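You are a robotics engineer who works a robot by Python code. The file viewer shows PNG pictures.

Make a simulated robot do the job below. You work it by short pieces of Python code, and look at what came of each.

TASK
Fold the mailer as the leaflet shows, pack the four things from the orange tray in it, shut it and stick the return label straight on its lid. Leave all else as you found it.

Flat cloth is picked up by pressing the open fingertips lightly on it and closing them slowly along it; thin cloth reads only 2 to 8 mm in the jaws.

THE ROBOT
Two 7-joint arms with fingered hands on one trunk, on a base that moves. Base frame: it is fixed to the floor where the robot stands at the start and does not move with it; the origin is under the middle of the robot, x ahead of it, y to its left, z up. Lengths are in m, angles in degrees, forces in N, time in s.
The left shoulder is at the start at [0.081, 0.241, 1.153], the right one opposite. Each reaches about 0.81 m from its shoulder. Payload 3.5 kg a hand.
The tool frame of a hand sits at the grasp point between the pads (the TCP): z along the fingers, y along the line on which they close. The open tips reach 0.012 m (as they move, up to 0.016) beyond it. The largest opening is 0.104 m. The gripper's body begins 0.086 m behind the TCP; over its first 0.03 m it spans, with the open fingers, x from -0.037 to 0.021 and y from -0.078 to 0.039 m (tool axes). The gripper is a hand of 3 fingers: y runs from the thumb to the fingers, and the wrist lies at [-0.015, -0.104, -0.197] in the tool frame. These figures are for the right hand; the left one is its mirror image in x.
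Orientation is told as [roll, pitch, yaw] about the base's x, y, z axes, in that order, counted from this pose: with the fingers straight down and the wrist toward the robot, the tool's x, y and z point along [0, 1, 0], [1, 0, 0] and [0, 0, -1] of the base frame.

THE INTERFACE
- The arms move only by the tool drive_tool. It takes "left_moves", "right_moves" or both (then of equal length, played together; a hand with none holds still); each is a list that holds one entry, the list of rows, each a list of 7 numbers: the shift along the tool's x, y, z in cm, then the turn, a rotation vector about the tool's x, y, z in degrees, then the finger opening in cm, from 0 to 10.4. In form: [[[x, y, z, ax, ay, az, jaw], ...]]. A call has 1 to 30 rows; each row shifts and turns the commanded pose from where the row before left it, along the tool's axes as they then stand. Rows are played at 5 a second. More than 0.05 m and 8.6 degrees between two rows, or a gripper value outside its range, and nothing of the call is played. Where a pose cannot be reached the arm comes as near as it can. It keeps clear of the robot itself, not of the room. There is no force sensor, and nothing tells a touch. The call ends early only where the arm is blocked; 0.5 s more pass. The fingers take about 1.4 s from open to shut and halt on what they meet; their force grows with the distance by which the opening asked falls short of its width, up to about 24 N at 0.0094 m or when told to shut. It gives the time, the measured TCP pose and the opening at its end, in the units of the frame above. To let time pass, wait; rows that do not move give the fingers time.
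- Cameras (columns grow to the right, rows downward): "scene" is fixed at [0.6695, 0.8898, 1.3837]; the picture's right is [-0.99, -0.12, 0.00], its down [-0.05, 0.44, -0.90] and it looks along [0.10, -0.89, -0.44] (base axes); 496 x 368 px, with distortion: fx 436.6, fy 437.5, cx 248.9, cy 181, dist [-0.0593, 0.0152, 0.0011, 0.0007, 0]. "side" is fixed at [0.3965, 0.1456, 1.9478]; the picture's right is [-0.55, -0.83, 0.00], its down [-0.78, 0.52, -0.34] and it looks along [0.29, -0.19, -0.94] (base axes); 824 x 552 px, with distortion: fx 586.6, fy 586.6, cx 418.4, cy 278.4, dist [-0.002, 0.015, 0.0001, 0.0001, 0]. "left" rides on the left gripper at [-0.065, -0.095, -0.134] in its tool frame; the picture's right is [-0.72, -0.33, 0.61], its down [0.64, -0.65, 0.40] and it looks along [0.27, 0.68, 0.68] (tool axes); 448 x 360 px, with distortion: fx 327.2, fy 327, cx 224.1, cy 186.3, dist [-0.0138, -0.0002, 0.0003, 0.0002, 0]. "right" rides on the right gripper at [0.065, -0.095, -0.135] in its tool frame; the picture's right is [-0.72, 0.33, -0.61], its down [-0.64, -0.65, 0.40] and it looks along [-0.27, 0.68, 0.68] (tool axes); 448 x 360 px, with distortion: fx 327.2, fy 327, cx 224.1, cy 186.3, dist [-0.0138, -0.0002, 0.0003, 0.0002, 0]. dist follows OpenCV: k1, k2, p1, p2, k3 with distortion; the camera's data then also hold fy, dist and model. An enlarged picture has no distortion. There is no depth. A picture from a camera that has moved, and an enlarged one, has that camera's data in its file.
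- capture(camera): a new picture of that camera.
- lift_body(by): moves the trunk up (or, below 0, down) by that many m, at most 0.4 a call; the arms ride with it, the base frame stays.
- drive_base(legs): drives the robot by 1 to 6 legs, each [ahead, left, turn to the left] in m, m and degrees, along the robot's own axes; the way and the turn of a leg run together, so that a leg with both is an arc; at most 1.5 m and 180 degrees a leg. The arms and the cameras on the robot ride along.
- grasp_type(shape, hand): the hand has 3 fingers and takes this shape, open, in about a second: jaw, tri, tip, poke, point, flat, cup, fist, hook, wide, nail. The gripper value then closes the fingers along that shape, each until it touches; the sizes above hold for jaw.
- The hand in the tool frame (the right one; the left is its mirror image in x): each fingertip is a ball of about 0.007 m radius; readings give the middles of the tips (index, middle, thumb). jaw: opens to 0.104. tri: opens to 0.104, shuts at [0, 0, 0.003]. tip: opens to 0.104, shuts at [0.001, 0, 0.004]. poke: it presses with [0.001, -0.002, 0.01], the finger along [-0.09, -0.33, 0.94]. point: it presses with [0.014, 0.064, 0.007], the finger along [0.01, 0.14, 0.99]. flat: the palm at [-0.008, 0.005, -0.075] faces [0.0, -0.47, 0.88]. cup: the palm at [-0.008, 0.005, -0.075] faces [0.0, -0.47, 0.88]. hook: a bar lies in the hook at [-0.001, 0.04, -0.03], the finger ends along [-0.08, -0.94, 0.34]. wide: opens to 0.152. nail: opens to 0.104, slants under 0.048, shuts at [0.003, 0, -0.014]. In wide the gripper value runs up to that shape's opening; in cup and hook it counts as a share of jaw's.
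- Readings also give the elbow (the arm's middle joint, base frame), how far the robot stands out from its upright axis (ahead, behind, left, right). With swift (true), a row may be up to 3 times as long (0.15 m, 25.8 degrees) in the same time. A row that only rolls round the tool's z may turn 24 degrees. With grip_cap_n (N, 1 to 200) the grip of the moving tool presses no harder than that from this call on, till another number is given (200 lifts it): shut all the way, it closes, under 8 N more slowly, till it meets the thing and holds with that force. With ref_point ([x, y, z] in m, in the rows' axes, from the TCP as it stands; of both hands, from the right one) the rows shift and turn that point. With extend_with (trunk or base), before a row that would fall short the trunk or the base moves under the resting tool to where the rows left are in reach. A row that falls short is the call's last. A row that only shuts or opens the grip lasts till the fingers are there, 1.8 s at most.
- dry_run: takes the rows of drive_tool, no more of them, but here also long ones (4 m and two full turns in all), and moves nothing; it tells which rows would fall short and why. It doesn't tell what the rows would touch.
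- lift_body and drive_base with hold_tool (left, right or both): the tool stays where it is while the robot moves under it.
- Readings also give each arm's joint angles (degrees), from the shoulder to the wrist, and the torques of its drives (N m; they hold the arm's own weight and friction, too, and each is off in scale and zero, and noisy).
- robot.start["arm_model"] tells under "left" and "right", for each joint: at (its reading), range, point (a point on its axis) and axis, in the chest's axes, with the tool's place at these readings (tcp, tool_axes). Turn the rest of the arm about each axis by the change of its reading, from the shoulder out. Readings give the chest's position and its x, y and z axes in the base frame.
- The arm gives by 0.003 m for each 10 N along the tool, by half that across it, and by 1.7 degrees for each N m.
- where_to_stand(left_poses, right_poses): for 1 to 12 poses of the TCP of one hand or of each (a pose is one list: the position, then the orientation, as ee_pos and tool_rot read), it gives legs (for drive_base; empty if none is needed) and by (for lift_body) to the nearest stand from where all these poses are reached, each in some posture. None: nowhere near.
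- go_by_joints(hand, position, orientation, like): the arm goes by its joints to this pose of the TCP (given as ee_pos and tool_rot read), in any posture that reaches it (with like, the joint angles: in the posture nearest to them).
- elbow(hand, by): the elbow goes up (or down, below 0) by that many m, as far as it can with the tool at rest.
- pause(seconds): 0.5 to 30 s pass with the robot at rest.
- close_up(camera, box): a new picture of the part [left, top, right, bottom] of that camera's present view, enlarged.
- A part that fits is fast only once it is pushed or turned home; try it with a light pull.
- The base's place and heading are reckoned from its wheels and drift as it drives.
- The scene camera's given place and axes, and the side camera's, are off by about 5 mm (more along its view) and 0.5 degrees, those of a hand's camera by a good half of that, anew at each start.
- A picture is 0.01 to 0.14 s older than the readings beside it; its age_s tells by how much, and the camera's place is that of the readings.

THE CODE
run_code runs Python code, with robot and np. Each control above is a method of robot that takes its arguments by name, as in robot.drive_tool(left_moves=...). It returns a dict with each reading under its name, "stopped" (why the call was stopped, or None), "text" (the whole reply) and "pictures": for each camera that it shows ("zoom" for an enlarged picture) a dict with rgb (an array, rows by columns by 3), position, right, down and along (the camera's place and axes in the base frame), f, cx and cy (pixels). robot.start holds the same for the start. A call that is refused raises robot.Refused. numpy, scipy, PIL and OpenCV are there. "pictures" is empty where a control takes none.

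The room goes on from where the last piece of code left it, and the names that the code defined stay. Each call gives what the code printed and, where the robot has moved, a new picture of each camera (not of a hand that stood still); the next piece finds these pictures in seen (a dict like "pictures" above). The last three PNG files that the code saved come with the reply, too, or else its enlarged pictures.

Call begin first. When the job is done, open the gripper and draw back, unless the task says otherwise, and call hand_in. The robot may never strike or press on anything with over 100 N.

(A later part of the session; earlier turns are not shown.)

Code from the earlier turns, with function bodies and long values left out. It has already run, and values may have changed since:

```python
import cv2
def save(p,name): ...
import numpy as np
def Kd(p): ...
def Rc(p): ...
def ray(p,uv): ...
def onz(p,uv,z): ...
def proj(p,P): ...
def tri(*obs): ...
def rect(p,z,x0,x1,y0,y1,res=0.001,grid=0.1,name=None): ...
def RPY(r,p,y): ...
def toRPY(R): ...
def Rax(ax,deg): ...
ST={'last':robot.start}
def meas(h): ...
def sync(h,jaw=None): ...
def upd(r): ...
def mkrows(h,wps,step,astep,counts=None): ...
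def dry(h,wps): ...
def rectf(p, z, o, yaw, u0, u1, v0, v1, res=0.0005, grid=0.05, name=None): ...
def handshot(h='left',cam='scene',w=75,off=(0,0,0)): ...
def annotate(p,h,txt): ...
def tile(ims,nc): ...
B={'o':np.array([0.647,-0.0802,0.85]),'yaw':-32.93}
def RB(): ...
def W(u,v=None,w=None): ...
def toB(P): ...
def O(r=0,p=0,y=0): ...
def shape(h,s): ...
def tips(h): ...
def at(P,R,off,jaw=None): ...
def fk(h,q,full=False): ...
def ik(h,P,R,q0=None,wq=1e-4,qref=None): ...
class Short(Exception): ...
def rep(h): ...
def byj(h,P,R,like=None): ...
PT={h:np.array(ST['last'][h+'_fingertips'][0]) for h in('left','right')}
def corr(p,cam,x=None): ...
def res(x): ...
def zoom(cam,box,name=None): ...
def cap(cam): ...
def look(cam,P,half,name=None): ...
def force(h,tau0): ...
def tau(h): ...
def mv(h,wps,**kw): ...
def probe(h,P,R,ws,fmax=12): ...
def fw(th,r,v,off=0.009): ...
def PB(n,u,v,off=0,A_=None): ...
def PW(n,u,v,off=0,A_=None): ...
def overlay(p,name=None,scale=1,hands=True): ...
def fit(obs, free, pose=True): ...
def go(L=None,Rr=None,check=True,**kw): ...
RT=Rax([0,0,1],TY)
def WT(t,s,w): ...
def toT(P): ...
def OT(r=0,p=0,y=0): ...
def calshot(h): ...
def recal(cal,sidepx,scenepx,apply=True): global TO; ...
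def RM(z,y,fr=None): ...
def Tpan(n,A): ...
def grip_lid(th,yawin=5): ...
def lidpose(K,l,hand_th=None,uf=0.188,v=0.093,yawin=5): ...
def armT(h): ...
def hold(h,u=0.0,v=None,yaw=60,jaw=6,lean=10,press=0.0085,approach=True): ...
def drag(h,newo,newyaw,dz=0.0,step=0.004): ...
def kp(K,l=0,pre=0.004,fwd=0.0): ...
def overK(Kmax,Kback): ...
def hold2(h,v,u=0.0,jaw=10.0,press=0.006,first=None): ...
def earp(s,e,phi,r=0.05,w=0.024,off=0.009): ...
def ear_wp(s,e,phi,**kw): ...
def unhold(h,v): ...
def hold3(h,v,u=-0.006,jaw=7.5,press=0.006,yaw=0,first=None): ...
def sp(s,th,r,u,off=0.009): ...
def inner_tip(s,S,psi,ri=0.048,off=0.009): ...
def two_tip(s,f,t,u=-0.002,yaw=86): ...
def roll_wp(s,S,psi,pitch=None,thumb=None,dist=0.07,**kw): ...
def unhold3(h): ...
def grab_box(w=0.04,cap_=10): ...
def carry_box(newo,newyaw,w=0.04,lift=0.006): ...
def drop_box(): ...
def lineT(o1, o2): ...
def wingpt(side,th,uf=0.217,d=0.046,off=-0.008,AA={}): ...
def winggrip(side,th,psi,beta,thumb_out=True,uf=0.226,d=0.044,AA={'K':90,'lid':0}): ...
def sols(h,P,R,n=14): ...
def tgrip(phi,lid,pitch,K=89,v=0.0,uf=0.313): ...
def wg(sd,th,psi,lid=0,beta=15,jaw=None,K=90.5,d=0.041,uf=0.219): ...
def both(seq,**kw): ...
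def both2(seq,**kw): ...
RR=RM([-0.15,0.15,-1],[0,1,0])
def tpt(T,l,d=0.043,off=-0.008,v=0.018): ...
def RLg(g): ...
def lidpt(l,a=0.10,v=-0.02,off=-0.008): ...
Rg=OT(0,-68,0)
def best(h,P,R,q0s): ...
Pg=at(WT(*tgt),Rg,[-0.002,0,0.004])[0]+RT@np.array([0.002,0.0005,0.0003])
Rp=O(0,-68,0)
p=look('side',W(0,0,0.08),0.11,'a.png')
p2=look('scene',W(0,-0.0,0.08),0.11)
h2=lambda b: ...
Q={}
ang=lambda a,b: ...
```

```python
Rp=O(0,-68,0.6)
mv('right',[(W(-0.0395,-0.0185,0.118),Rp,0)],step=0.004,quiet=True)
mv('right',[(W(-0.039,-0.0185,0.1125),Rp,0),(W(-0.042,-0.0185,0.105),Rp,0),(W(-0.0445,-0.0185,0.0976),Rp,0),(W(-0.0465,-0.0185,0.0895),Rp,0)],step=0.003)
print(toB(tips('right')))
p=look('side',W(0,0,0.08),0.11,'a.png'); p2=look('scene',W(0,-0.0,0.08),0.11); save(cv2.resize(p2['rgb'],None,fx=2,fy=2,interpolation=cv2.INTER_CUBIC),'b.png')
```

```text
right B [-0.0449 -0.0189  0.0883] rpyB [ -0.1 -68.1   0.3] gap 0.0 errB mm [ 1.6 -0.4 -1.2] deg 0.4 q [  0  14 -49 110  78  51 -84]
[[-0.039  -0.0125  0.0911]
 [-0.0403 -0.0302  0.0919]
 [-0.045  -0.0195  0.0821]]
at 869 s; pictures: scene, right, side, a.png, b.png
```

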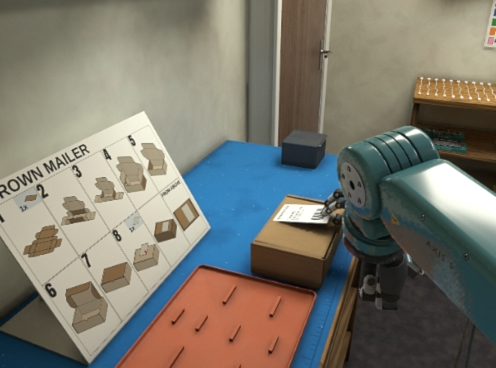

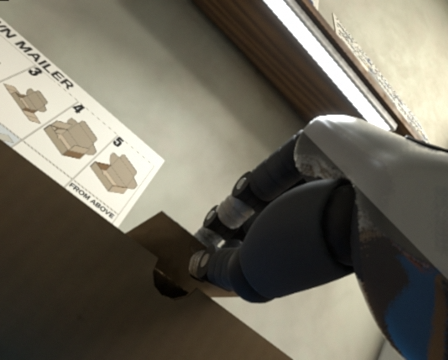

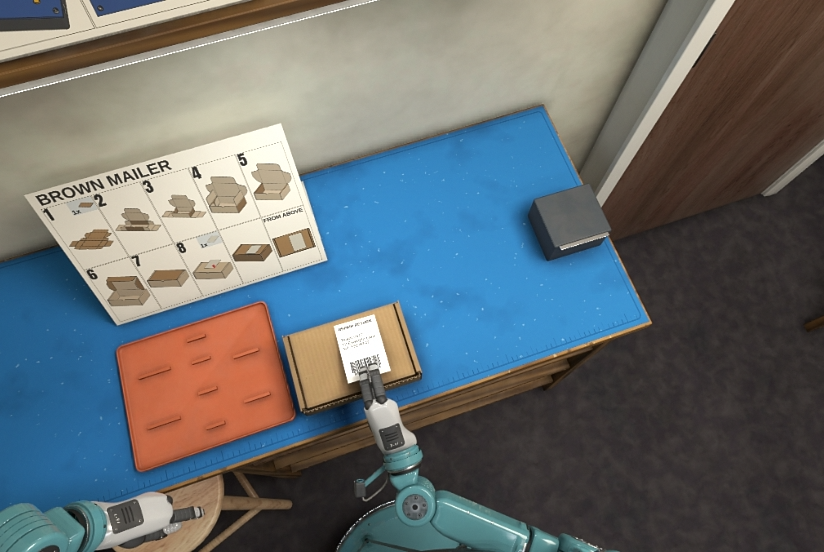

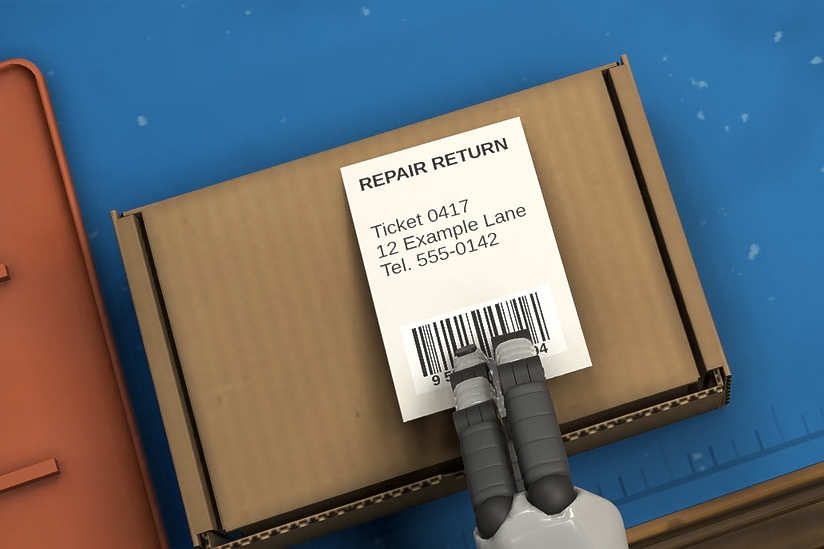

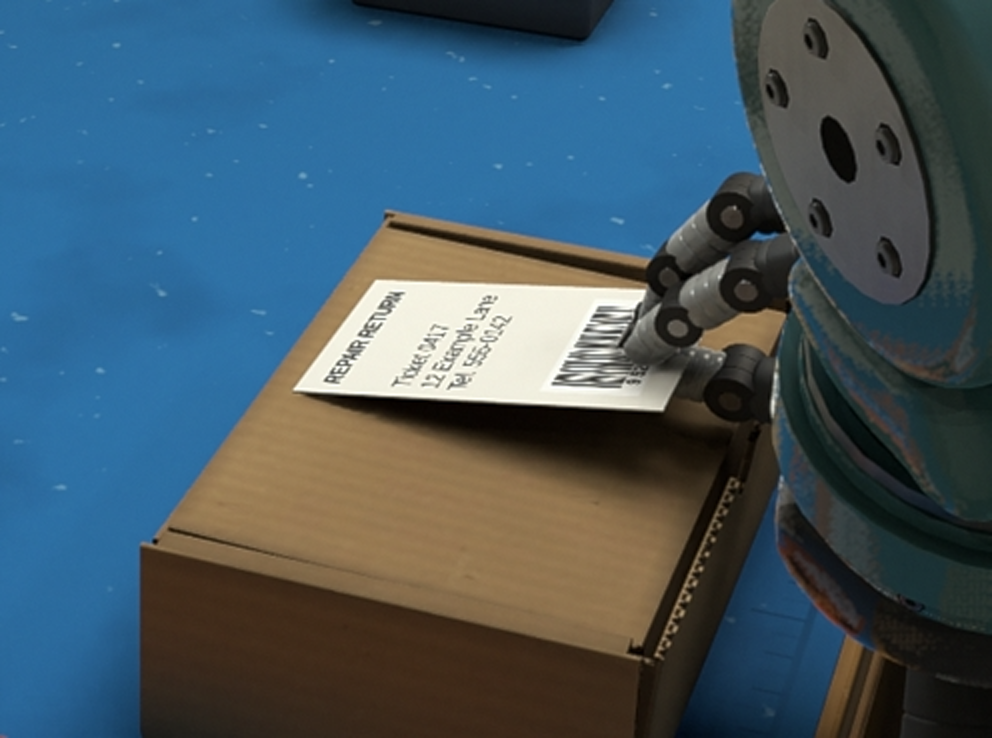

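```python
for n,a,b in [('lab BL',(340,168),(293,392)),('lab BR',(520,117),(376,279)),('lab FL',(404,422),(663,411))]:
    X,er=tri((p,a),(p2,h2(b))); Q[n]=toB(X); print(n,Q[n],er)
Q['lab FR']=toB(onz(p,(592,366),0.854+Q['lab FL'][2])); print(Q['lab FR'])
print('label back',ang('lab BL','lab BR'),'label front',ang('lab FL','lab FR'))
RL=O(0,0,-90)
mv('left',[at(W(-0.04,0.22,0.16),O(0,5,-88),PT['left']),at(W(0.04,0.06,0.13),RL,PT['left']),at(W(0.046,-0.018,0.095),RL,PT['left'])],step=0.02)
print(toB(tips('left')[0]))
p=look('side',W(0,0,0.08),0.11,'a.png')
```

```text
lab BL [0.0573 0.0172 0.0687] [0.001, 0.001]
lab BR [ 0.0551 -0.0586  0.0697] [0.0013, 0.0013]
lab FL [-0.0547  0.0197  0.0887] [0.0007, 0.0007]
[-0.0574 -0.0557  0.0887]
label back -1.65 label front -2.02
left B [0.0604 0.0444 0.0946] rpyB [ -0.1  -0.3 -90.2] gap 0.0002 errB mm [ 0.9  0.4 -0.4] deg 0.4 q [ 71   9 -55  61  81 -77 -51]
[ 0.0471 -0.0188  0.0947]
at 874 s; pictures: scene, left, side, a.png
```

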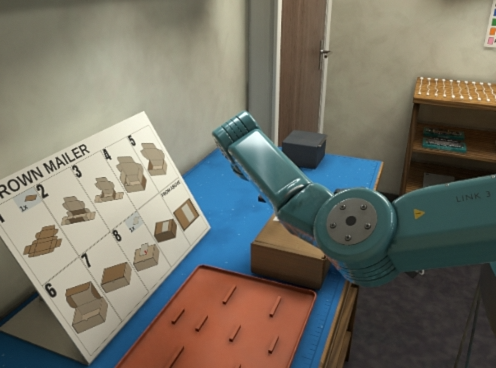

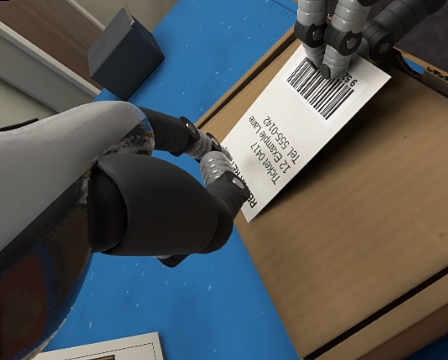

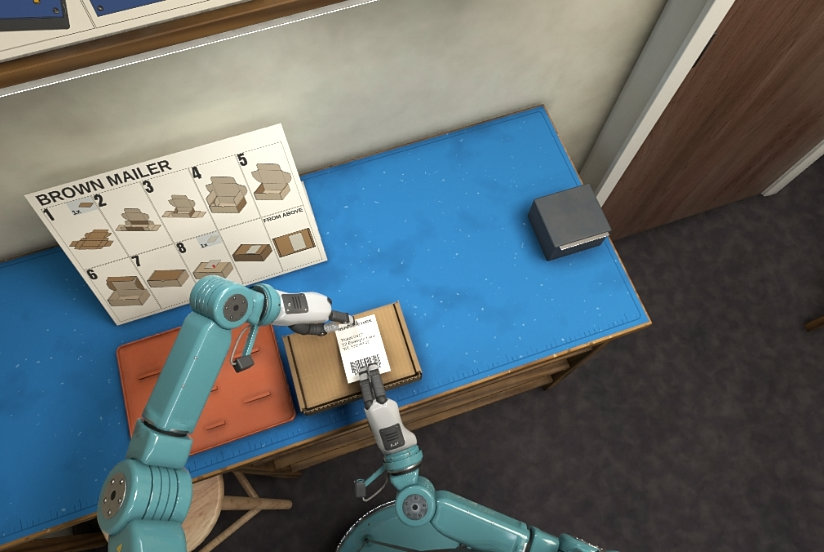

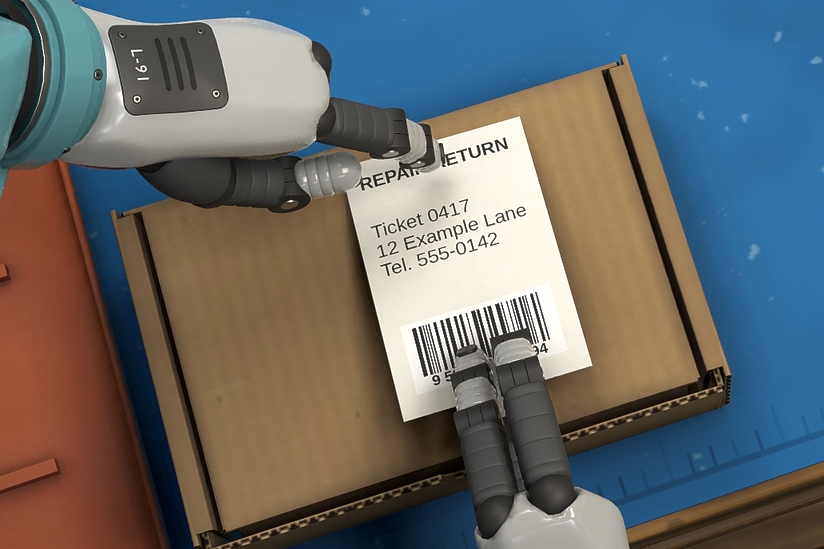

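```python
Rp=O(0,-68,2.0)
mv('right',[(W(-0.048,-0.0198,0.0895),Rp,0)],step=0.001,astep=0.7)
p=look('side',W(0,0,0.08),0.11,'a.png')
def label_quad(p):
    g=p['rgb'].astype(int); m=((g.min(2)>205)).astype(np.uint8)
    return m
def edge_fit(p,x0,x1,y0,y1,kind):
    g=p['rgb'].astype(float); pts=[]
    for x in range(x0,x1,2):
        col=g[y0:y1,x]; s=col.min(1) if kind=='label' else col[:,0]-col[:,2]
        th=170 if kind=='label' else -20
        i=np.argmax(s>th)
        if i>0: pts.append((x,y0+i-1+(th-s[i-1])/(s[i]-s[i-1])))
    pts=np.array(pts); c=np.polyfit(pts[:,0],pts[:,1],1); r=pts[:,1]-np.polyval(c,pts[:,0]); k=np.abs(r)<1.0; c=np.polyfit(pts[k,0],pts[k,1],1)
    a,b=[toB(onz(p,(x,np.polyval(c,x)),0.854+0.068)) for x in (x0,x1)]; return np.degrees(np.arctan(c[0])).round(2),k.mean().round(2),a,b
print('label far edge',edge_fit(p,452,514,100,160,'label')); print('lid back edge',edge_fit(p,440,595,40,140,'lid'))
```

```text
right B [-0.0464 -0.0213  0.0888] rpyB [  0.2 -68.3   1.6] gap 0.0 errB mm [ 1.6 -1.5 -0.7] deg 0.4 q [  0  16 -49 110  78  50 -82]
label far edge (np.float64(-17.84), np.float64(1.0), array([ 0.0542, -0.0297,  0.068 ]), array([ 0.0544, -0.0562,  0.068 ]))
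lid back edge (np.float64(-16.96), np.float64(1.0), array([ 0.0654, -0.0279,  0.068 ]), array([ 0.065 , -0.0943,  0.068 ]))
at 875 s; pictures: scene, side, a.png
```

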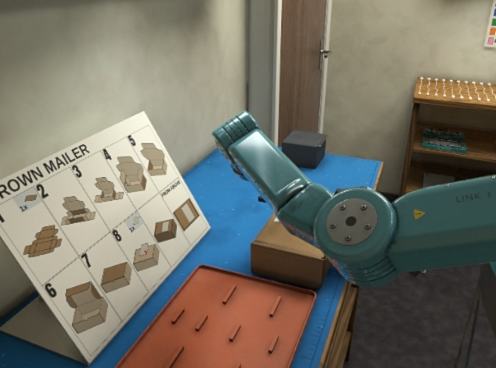

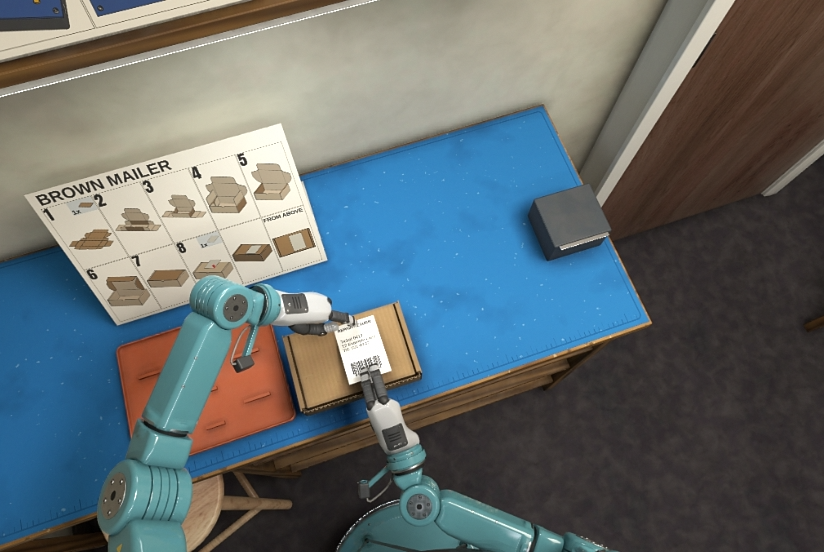

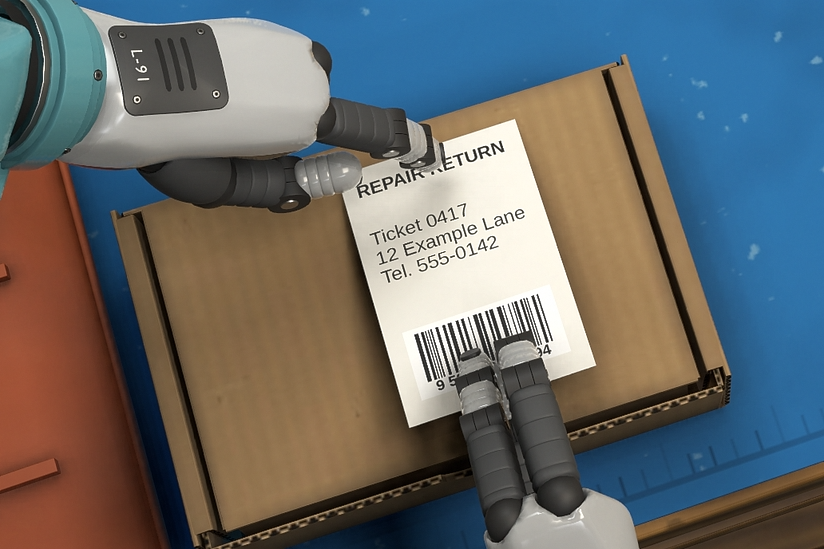

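```python
Rp=O(0,-68,1.5)
mv('right',[(W(-0.048,-0.0188,0.0895),Rp,0)],step=0.001,astep=0.7)
p=look('side',W(0,0,0.08),0.11)
print('label far edge',edge_fit(p,452,512,100,160,'label'))
upd(robot.pause(seconds=0.5)); tl=tau('left')
for w in (0.084,0.080,0.0775,0.0755):
    mv('left',[at(W(0.0445,-0.0185,w),RL,PT['left'])],step=0.003,quiet=True); print(w,toB(tips('left')[0]),force('left',tl))
p=look('side',W(0,0,0.08),0.11,'a.png')
print('label far edge',edge_fit(p,456,512,100,160,'label'))
```

```text
right B [-0.0468 -0.0182  0.0872] rpyB [ -0.1 -68.3   1.8] gap 0.0 errB mm [ 1.2  0.6 -2.3] deg 0.4 q [  0  15 -49 110  78  50 -82]
label far edge (np.float64(-17.47), np.float64(1.0), array([ 0.0536, -0.0295,  0.068 ]), array([ 0.0536, -0.0551,  0.068 ]))
0.084 [ 0.0442 -0.0201  0.0825] [-0.5  0.8  1.5]
0.08 [ 0.0444 -0.0187  0.0799] [-0.2  0.9  1.3]
0.0775 [ 0.0444 -0.0193  0.0768] [-0.1  0.6  1.6]
0.0755 [ 0.0433 -0.0195  0.0773] [-0.4 -0.2  2.5]
label far edge (np.float64(-17.48), np.float64(1.0), array([ 0.0534, -0.0312,  0.068 ]), array([ 0.0534, -0.0551,  0.068 ]))
at 879 s; pictures: scene, left, side, a.png
```

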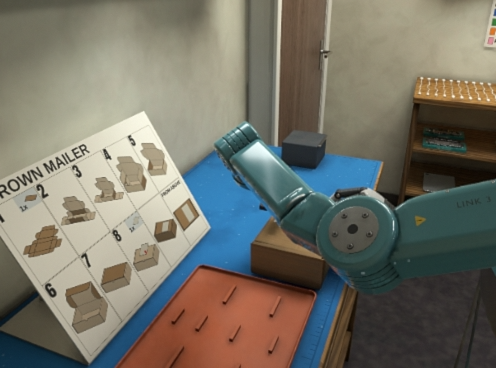

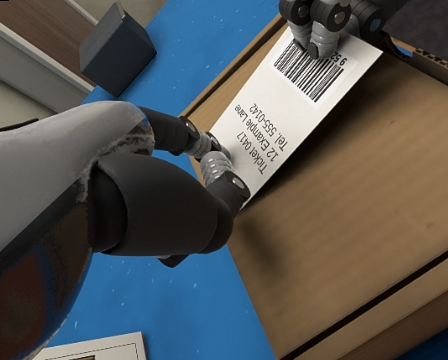

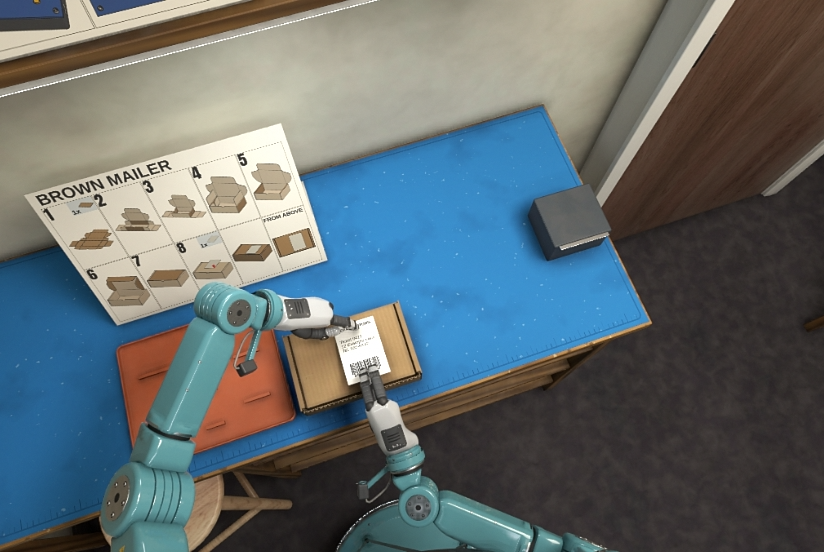

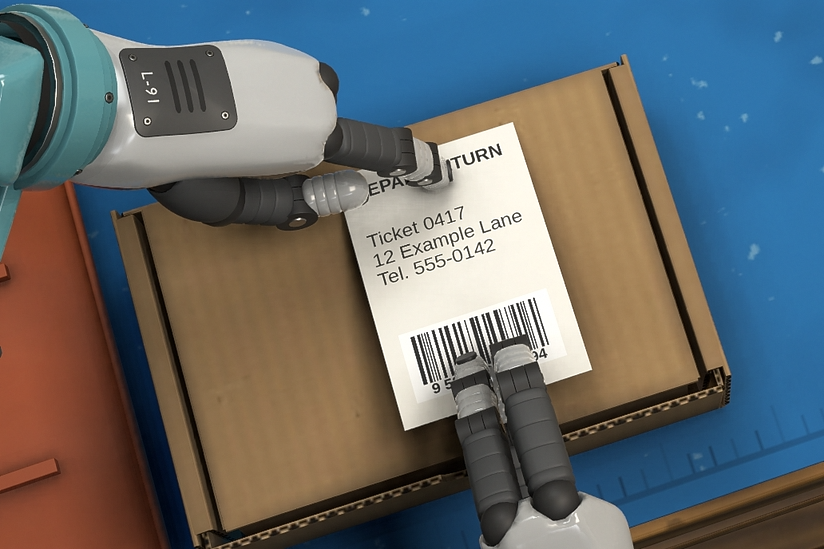

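```python
mv('left',[at(W(0.0445,-0.0185,0.0735),RL,PT['left'])],step=0.003,quiet=True); print(toB(tips('left')[0]),force('left',tl))
mv('right',[(W(-0.0475,-0.0188,0.092),Rp,0.6),(W(-0.047,-0.0188,0.0945),Rp,1.3)],step=0.001); print(toB(tips('right')))
mv('right',[(W(-0.058,-0.0188,0.0945),Rp,1.3),(W(-0.075,-0.0188,0.094),Rp,1.3)],step=0.002); print(toB(tips('right')))
print(toB(tips('left')[0]),force('left',tl))
p=look('side',W(0,0,0.08),0.11,'a.png')
print('label far edge',edge_fit(p,456,510,100,160,'label'))
```

```text
[ 0.0443 -0.0197  0.078 ] [-0.4 -0.   5.7]
right B [-0.0476 -0.0184  0.0929] rpyB [ -0.1 -68.3   1.9] gap 0.0151 errB mm [-0.6  0.4 -1.6] deg 0.4 q [ -1  15 -49 111  79  49 -84]
[[-0.0396 -0.012   0.1035]
 [-0.0383 -0.0291  0.1026]
 [-0.0508 -0.0188  0.0788]]
right B [-0.0755 -0.0182  0.0925] rpyB [ -0.  -68.2   1.8] gap 0.0135 errB mm [-0.5  0.6 -1.5] deg 0.4 q [ -4  17 -51 114  76  52 -84]
[[-0.0675 -0.0119  0.1031]
 [-0.0662 -0.029   0.1021]
 [-0.0788 -0.0186  0.0776]]
[ 0.0434 -0.017   0.0746] [-0.3  0.4  3.6]
label far edge (np.float64(-17.14), np.float64(1.0), array([ 0.0534, -0.0312,  0.068 ]), array([ 0.0533, -0.0542,  0.068 ]))
at 885 s; pictures: scene, right, left, side, a.png
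```

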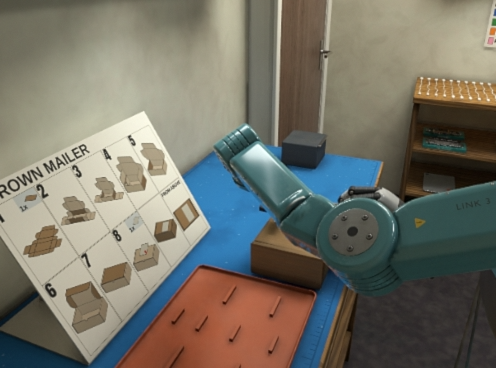

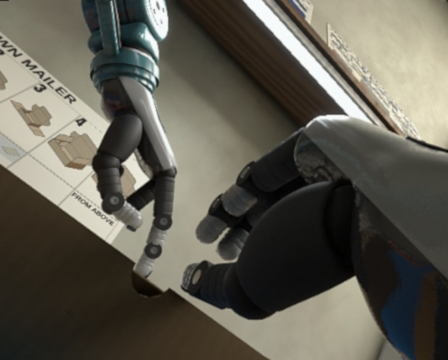

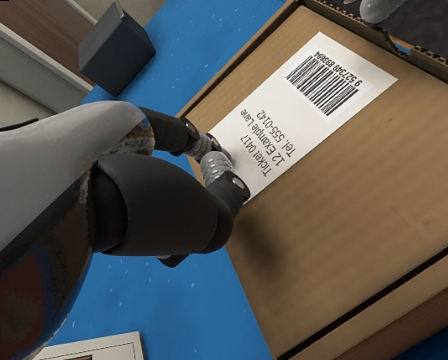

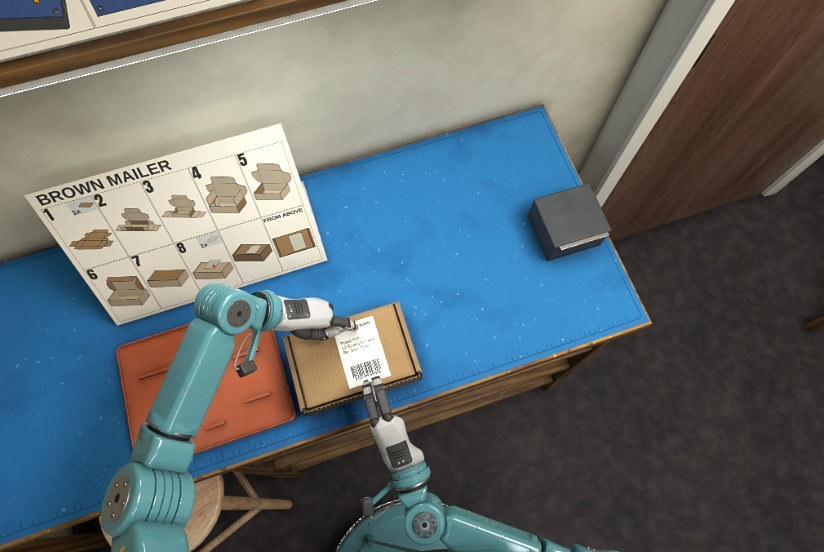

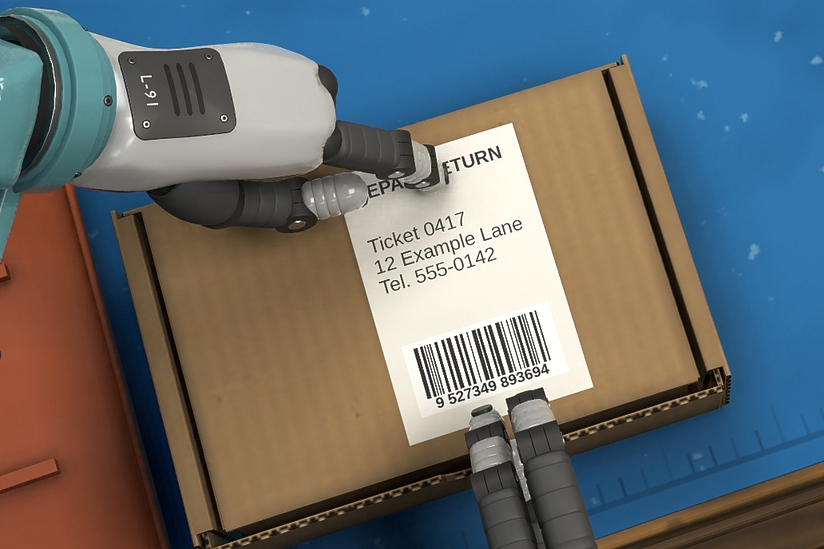

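```python
mv('right',[(W(-0.085,-0.025,0.11),Rp,1.3),(W(-0.07,-0.12,0.15),O(0,-62,0),2.5),(W(-0.06,-0.25,0.17),O(0,-55,0),3.5)],step=0.015)
def press(u,v,dep=0.006,hold=1.0):
    w0=0.0735+(u+0.045)/0.089*0.0025
    mv('left',[at(W(u,v,0.088),RL,PT['left'])],step=0.015,quiet=True); t0=tau('left')
    mv('left',[at(W(u,v,w0+0.002),RL,PT['left']),at(W(u,v,w0-dep),RL,PT['left'])],step=0.003,quiet=True)
    upd(robot.pause(seconds=hold)); print((u,v),toB(tips('left')[0]),force('left',t0))
    mv('left',[at(W(u,v,0.088),RL,PT['left'])],step=0.005,quiet=True)
mv('left',[at(W(0.0445,-0.0185,0.0705),RL,PT['left'])],step=0.002,quiet=True); upd(robot.pause(seconds=1)); print(toB(tips('left')[0]),force('left',tl))
mv('left',[at(W(0.0445,-0.0185,0.088),RL,PT['left'])],step=0.005,quiet=True)
press(0.0,-0.018,0.007,2); press(-0.042,-0.018)
p=look('side',W(0,0,0.08),0.11,'a.png')
```

```text
right B [-0.0607 -0.2512  0.1671] rpyB [ -0.4 -55.1   0.3] gap 0.0353 errB mm [-0.7 -1.2 -2.9] deg 0.3 q [-25  59  -6 144 129  46 -88]
[ 0.0449 -0.0193  0.074 ] [-0.9  1.6  8.8]
(0.0, -0.018) [-0.0008 -0.0194  0.0725] [-1.2 -0.4  7.2]
(-0.042, -0.018) [-0.0443 -0.0179  0.0698] [-1.   1.5  7.2]
at 903 s; pictures: scene, right, left, side, a.png
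```

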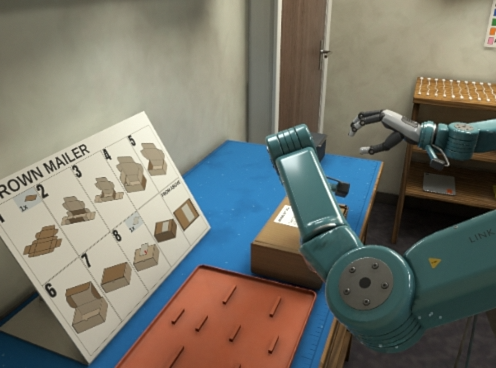

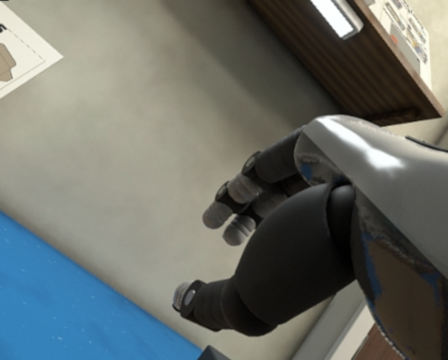

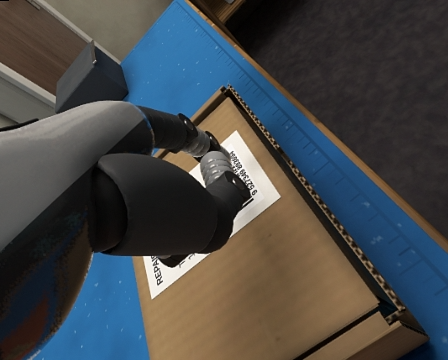

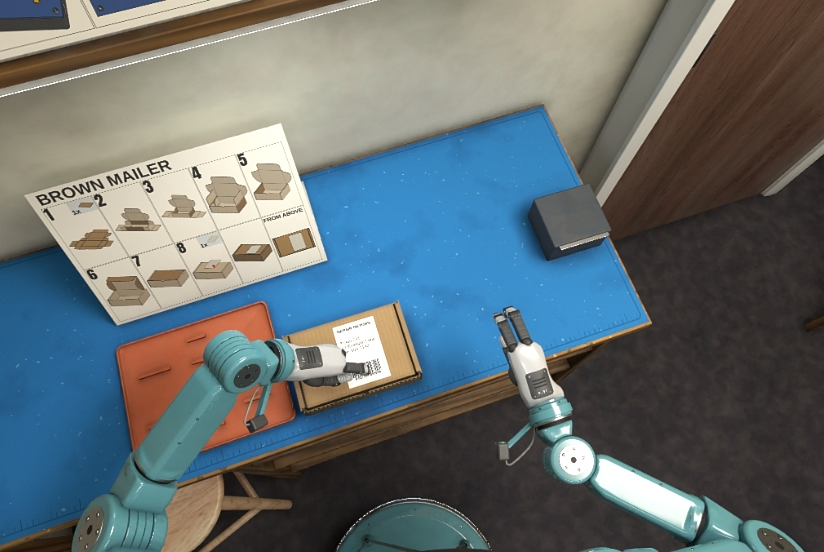

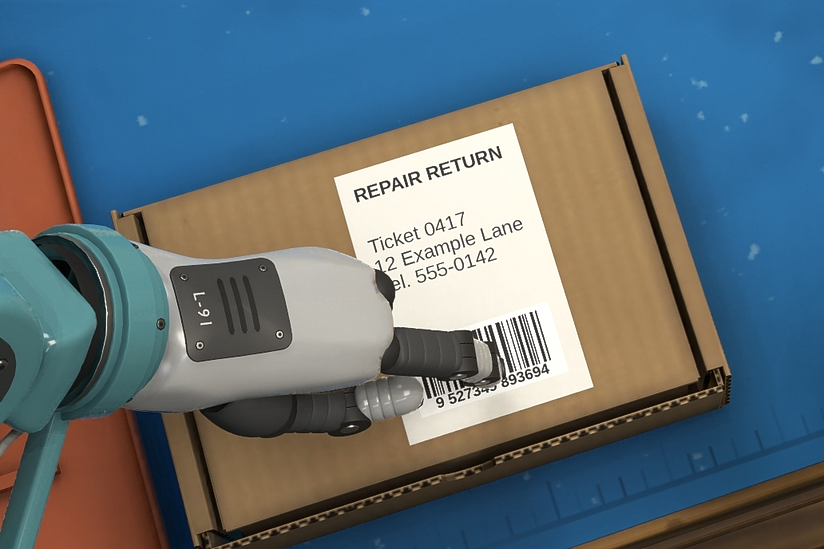

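```python
for u,v in [(-0.046,0.009),(-0.046,-0.044),(0.0,-0.044),(0.044,-0.044),(0.044,0.009),(0.0,0.009)]: press(u,v,0.006,0.7)
mv('left',[at(W(0.0,0.03,0.14),RL,PT['left']),at(W(-0.06,0.2,0.17),O(0,5,-88),PT['left']),(WT(-0.08,0.9,0.17),OT(0,15,-80))],quiet=True)
upd(robot.pause(seconds=3))
p=look('side',W(0,0,0.07),0.125,'a.png'); p2=look('scene',W(0,-0.0,0.05),0.11); save(cv2.resize(p2['rgb'],None,fx=2,fy=2,interpolation=cv2.INTER_CUBIC),'b.png')
```

```text
(-0.046, 0.009) [-0.0485  0.0093  0.0704] [-0.4  1.1  7.5]
(-0.046, -0.044) [-0.0471 -0.0436  0.0706] [-0.5  0.   4.5]
(0.0, -0.044) [-0.0006 -0.045   0.0713] [-0.5  1.4  7.8]
(0.044, -0.044) [ 0.0419 -0.0447  0.074 ] [0.  0.3 7.3]
(0.044, 0.009) [0.0444 0.0071 0.0724] [0.  0.6 8.3]
(0.0, 0.009) [-0.0023  0.0069  0.0715] [-1.2  0.5  7.2]
at 939 s; pictures: scene, left, side, a.png, b.png
```

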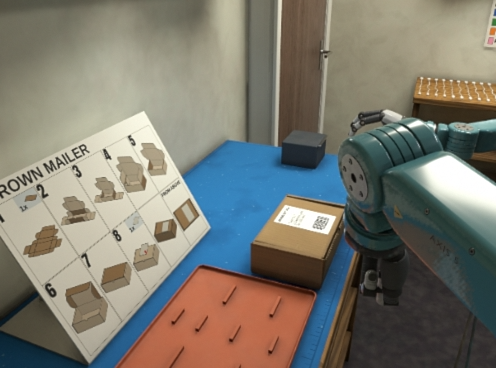

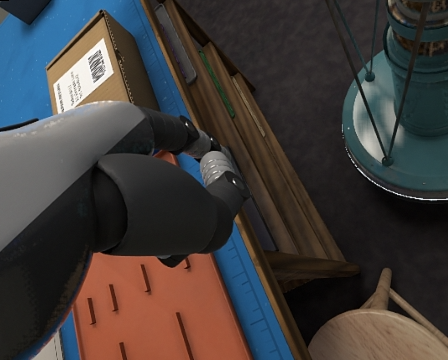

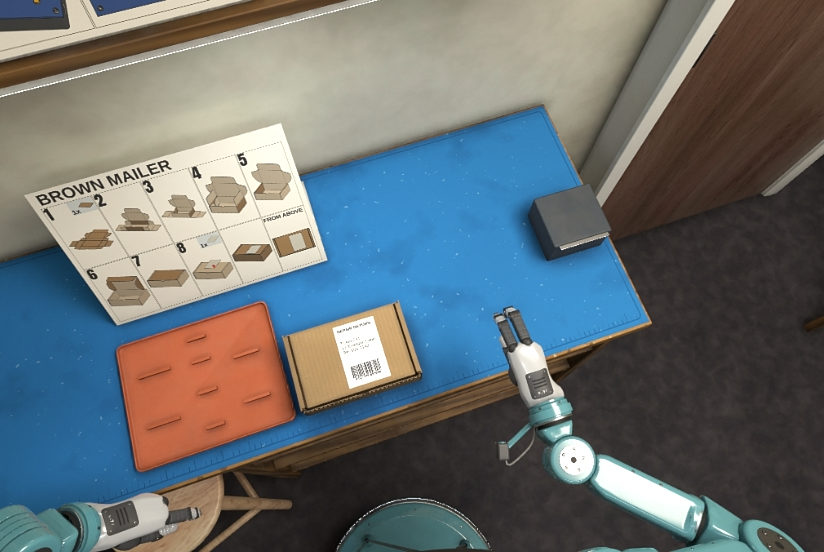

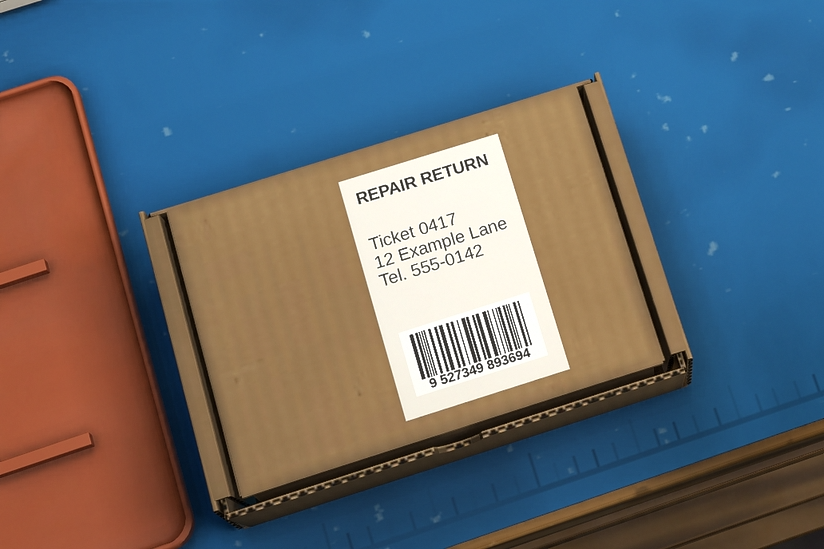

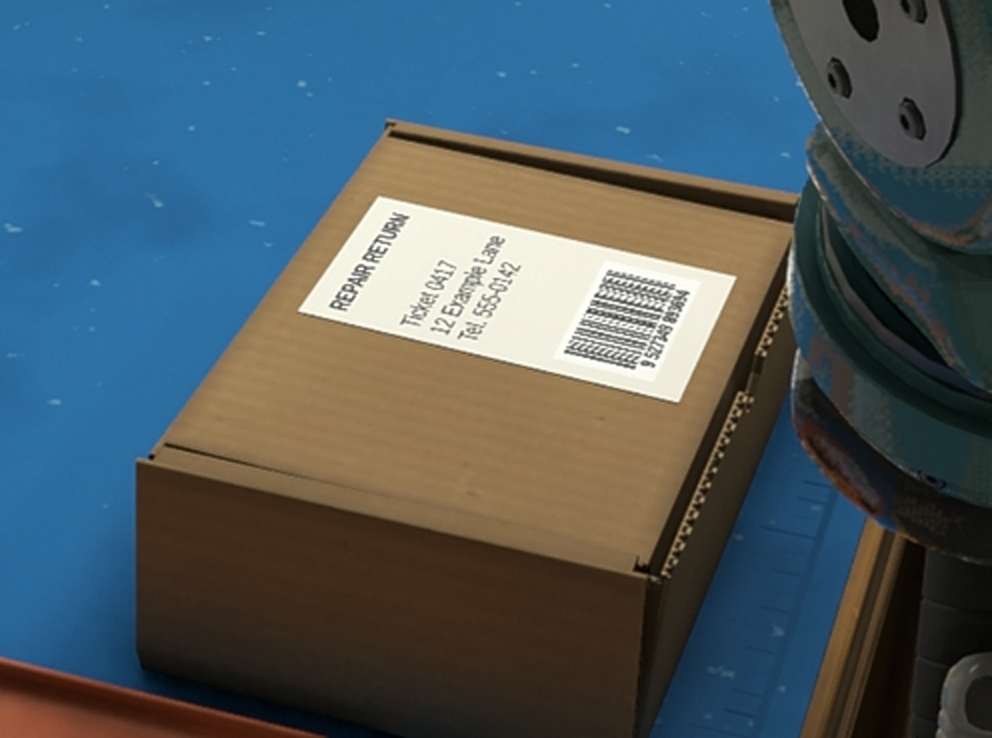

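```python
def Ftop(p): return [toB(onz(p,px,0.854+0.0675)) for px in [(300,494),(600,397)]]
print(Ftop(p))
mv('left',[at(W(-0.07,0.2,0.16),RLg(10),PT['left']),at(W(-0.095,0.06,0.12),RLg(22),PT['left']),at(W(-0.098,0.035,0.059),RLg(33),PT['left'])],step=0.02,quiet=True)
upd(robot.pause(seconds=0.5)); tl=tau('left')
for u in (-0.088,-0.083,-0.080,-0.077,-0.0745):
    mv('left',[at(W(u,0.035,0.059),RLg(33),PT['left'])],step=0.003,quiet=True); print(u,toB(tips('left')[0]),force('left',tl))
pa=look('side',W(0,0,0.07),0.125,'a.png')
```

```text
[array([-0.0766,  0.0735,  0.0675]), array([-0.0773, -0.0632,  0.0675])]
-0.088 [-0.088   0.0357  0.0584] [ 0.3 -0.4 -0.3]
-0.083 [-0.0833  0.0345  0.0583] [ 0.2 -0.1 -0.6]
-0.08 [-0.0814  0.034   0.0587] [-0.6  0.6  0.1]
-0.077 [-0.0799  0.0346  0.0569] [-2.2  0.4 -0.2]
-0.0745 [-0.0756  0.0344  0.0573] [-1.1 -0.7 -1.4]
at 947 s; pictures: scene, left, side, a.png
```

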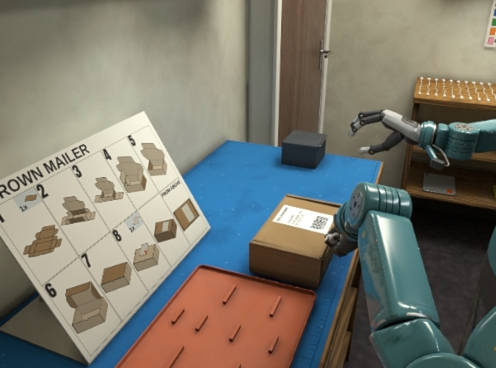

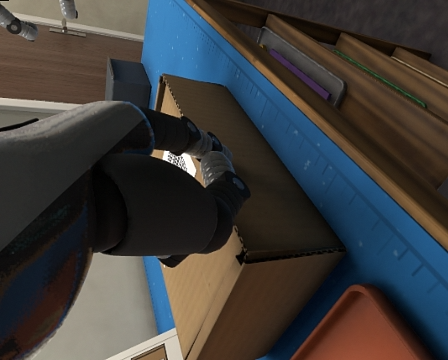

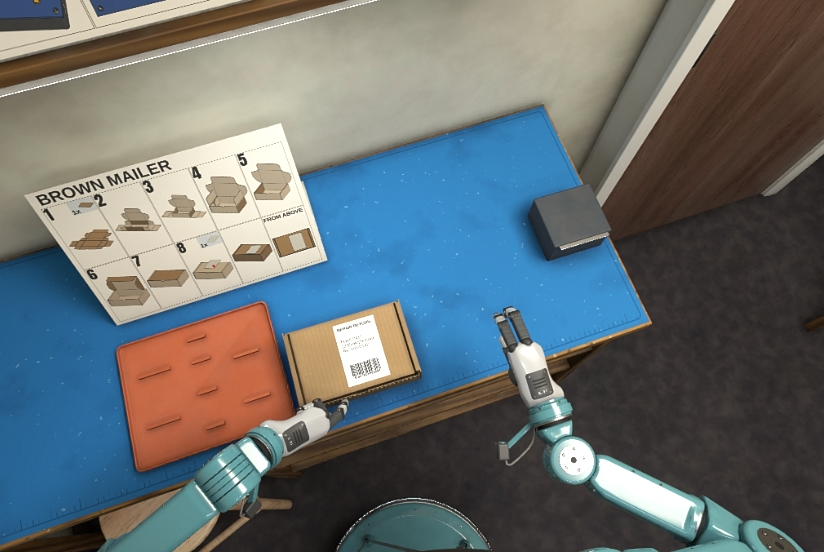

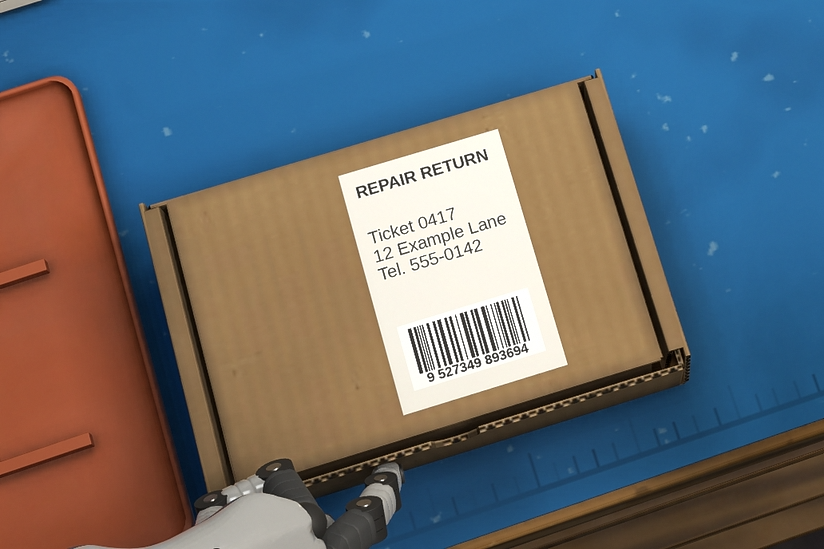

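```python
B['o']=W(0.0025,0,0)
mv('left',[at(W(-0.09,0.035,0.059),RLg(33),PT['left'])],step=0.004,quiet=True)
wp=[(W(-0.03,-0.25,0.2),O(0,-35,35),3.5),(W(0.0,-0.2,0.2),RR,3.5)]
print(dry('right',wp+[at(W(0.02,-0.018,0.1),RR,PT['right']),at(W(0.02,-0.018,0.068),RR,PT['right'])]))
mv('right',wp); shape('right','point')
mv('right',[at(W(0.02,-0.03,0.12),RR,PT['right']),at(W(0.02,-0.018,0.088),RR,PT['right'])],step=0.02)
```

```text
every row is in reach
right fingertips at the last pose, as now bent (base frame): [[0.661, 0.051, 0.91], [0.677, 0.046, 0.908], [0.652, 0.003, 0.903]]
right B [-0.0002 -0.2005  0.1985] rpyB [ 8.5 -8.2 88.7] gap 0.0353 errB mm [-0.2 -0.5 -1.5] deg 0.2 q [ 75  48 -53  76 115 -92 -58]
right B [ 0.0315 -0.0789  0.0773] rpyB [ 8.6 -8.2 88.6] gap 0.096 errB mm [-0.3  0.5  0.3] deg 0.2 q [ 68  30 -60  66 105 -77 -61]
at 958 s; pictures: scene, right, left, side
```

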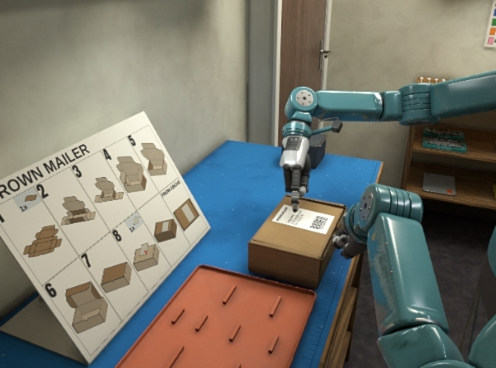

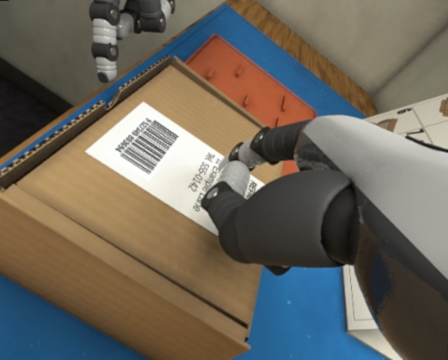

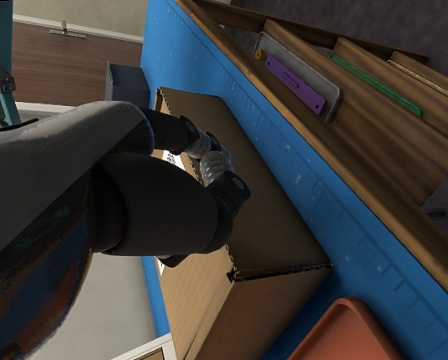

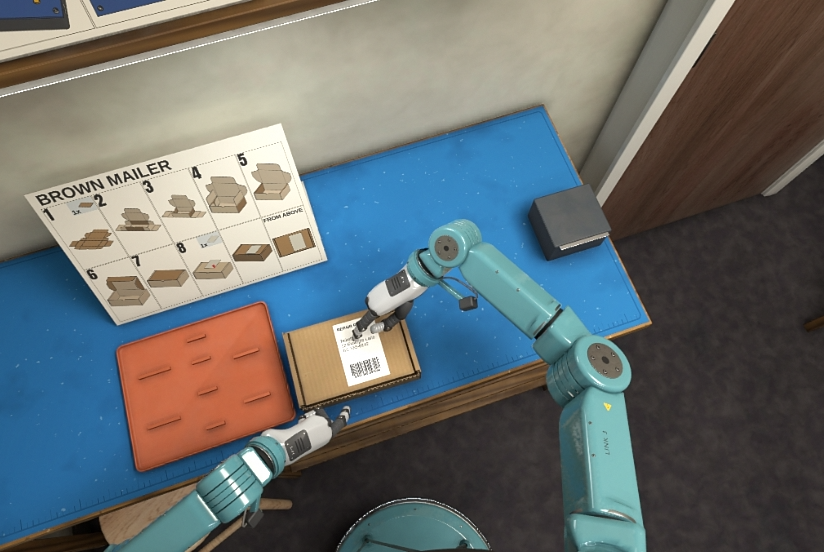

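```python
tr=tau('right')
mv('right',[at(W(0.02,-0.018,0.076),RR,PT['right']),at(W(0.02,-0.018,0.0675),RR,PT['right'])],step=0.003,quiet=True); print(toB(tips('right')[0]),force('right',tr))
mv('left',[at(W(-0.088,0.022,0.06),RLg(36),PT['left'])],step=0.005,quiet=True); upd(robot.pause(seconds=0.5)); tl=tau('left')
for u in (-0.079,-0.075,-0.072,-0.069):
    mv('left',[at(W(u,0.022,0.06),RLg(36),PT['left'])],step=0.003,quiet=True); print(u,toB(tips('left')[0]),force('left',tl))
pa=look('side',W(0,0,0.07),0.125,'a.png')
mv('left',[at(W(-0.092,0.022,0.061),RLg(34),PT['left'])],step=0.004,quiet=True)
pb=look('side',W(0,0,0.07),0.125,'b.png')
```

```text
[ 0.02   -0.0147  0.0726] [-0.1 -1.3  7.5]
-0.079 [-0.0818  0.0225  0.0592] [ 0.1 -0.1  0. ]
-0.075 [-0.0791  0.0217  0.0586] [-1.7  0.6  0.2]
-0.072 [-0.076   0.0221  0.0593] [-2.4 -0.  -0.3]
-0.069 [-0.074   0.0221  0.0588] [-4.2 -0.2  0.2]
at 966 s; pictures: scene, right, left, side, a.png, b.png
```

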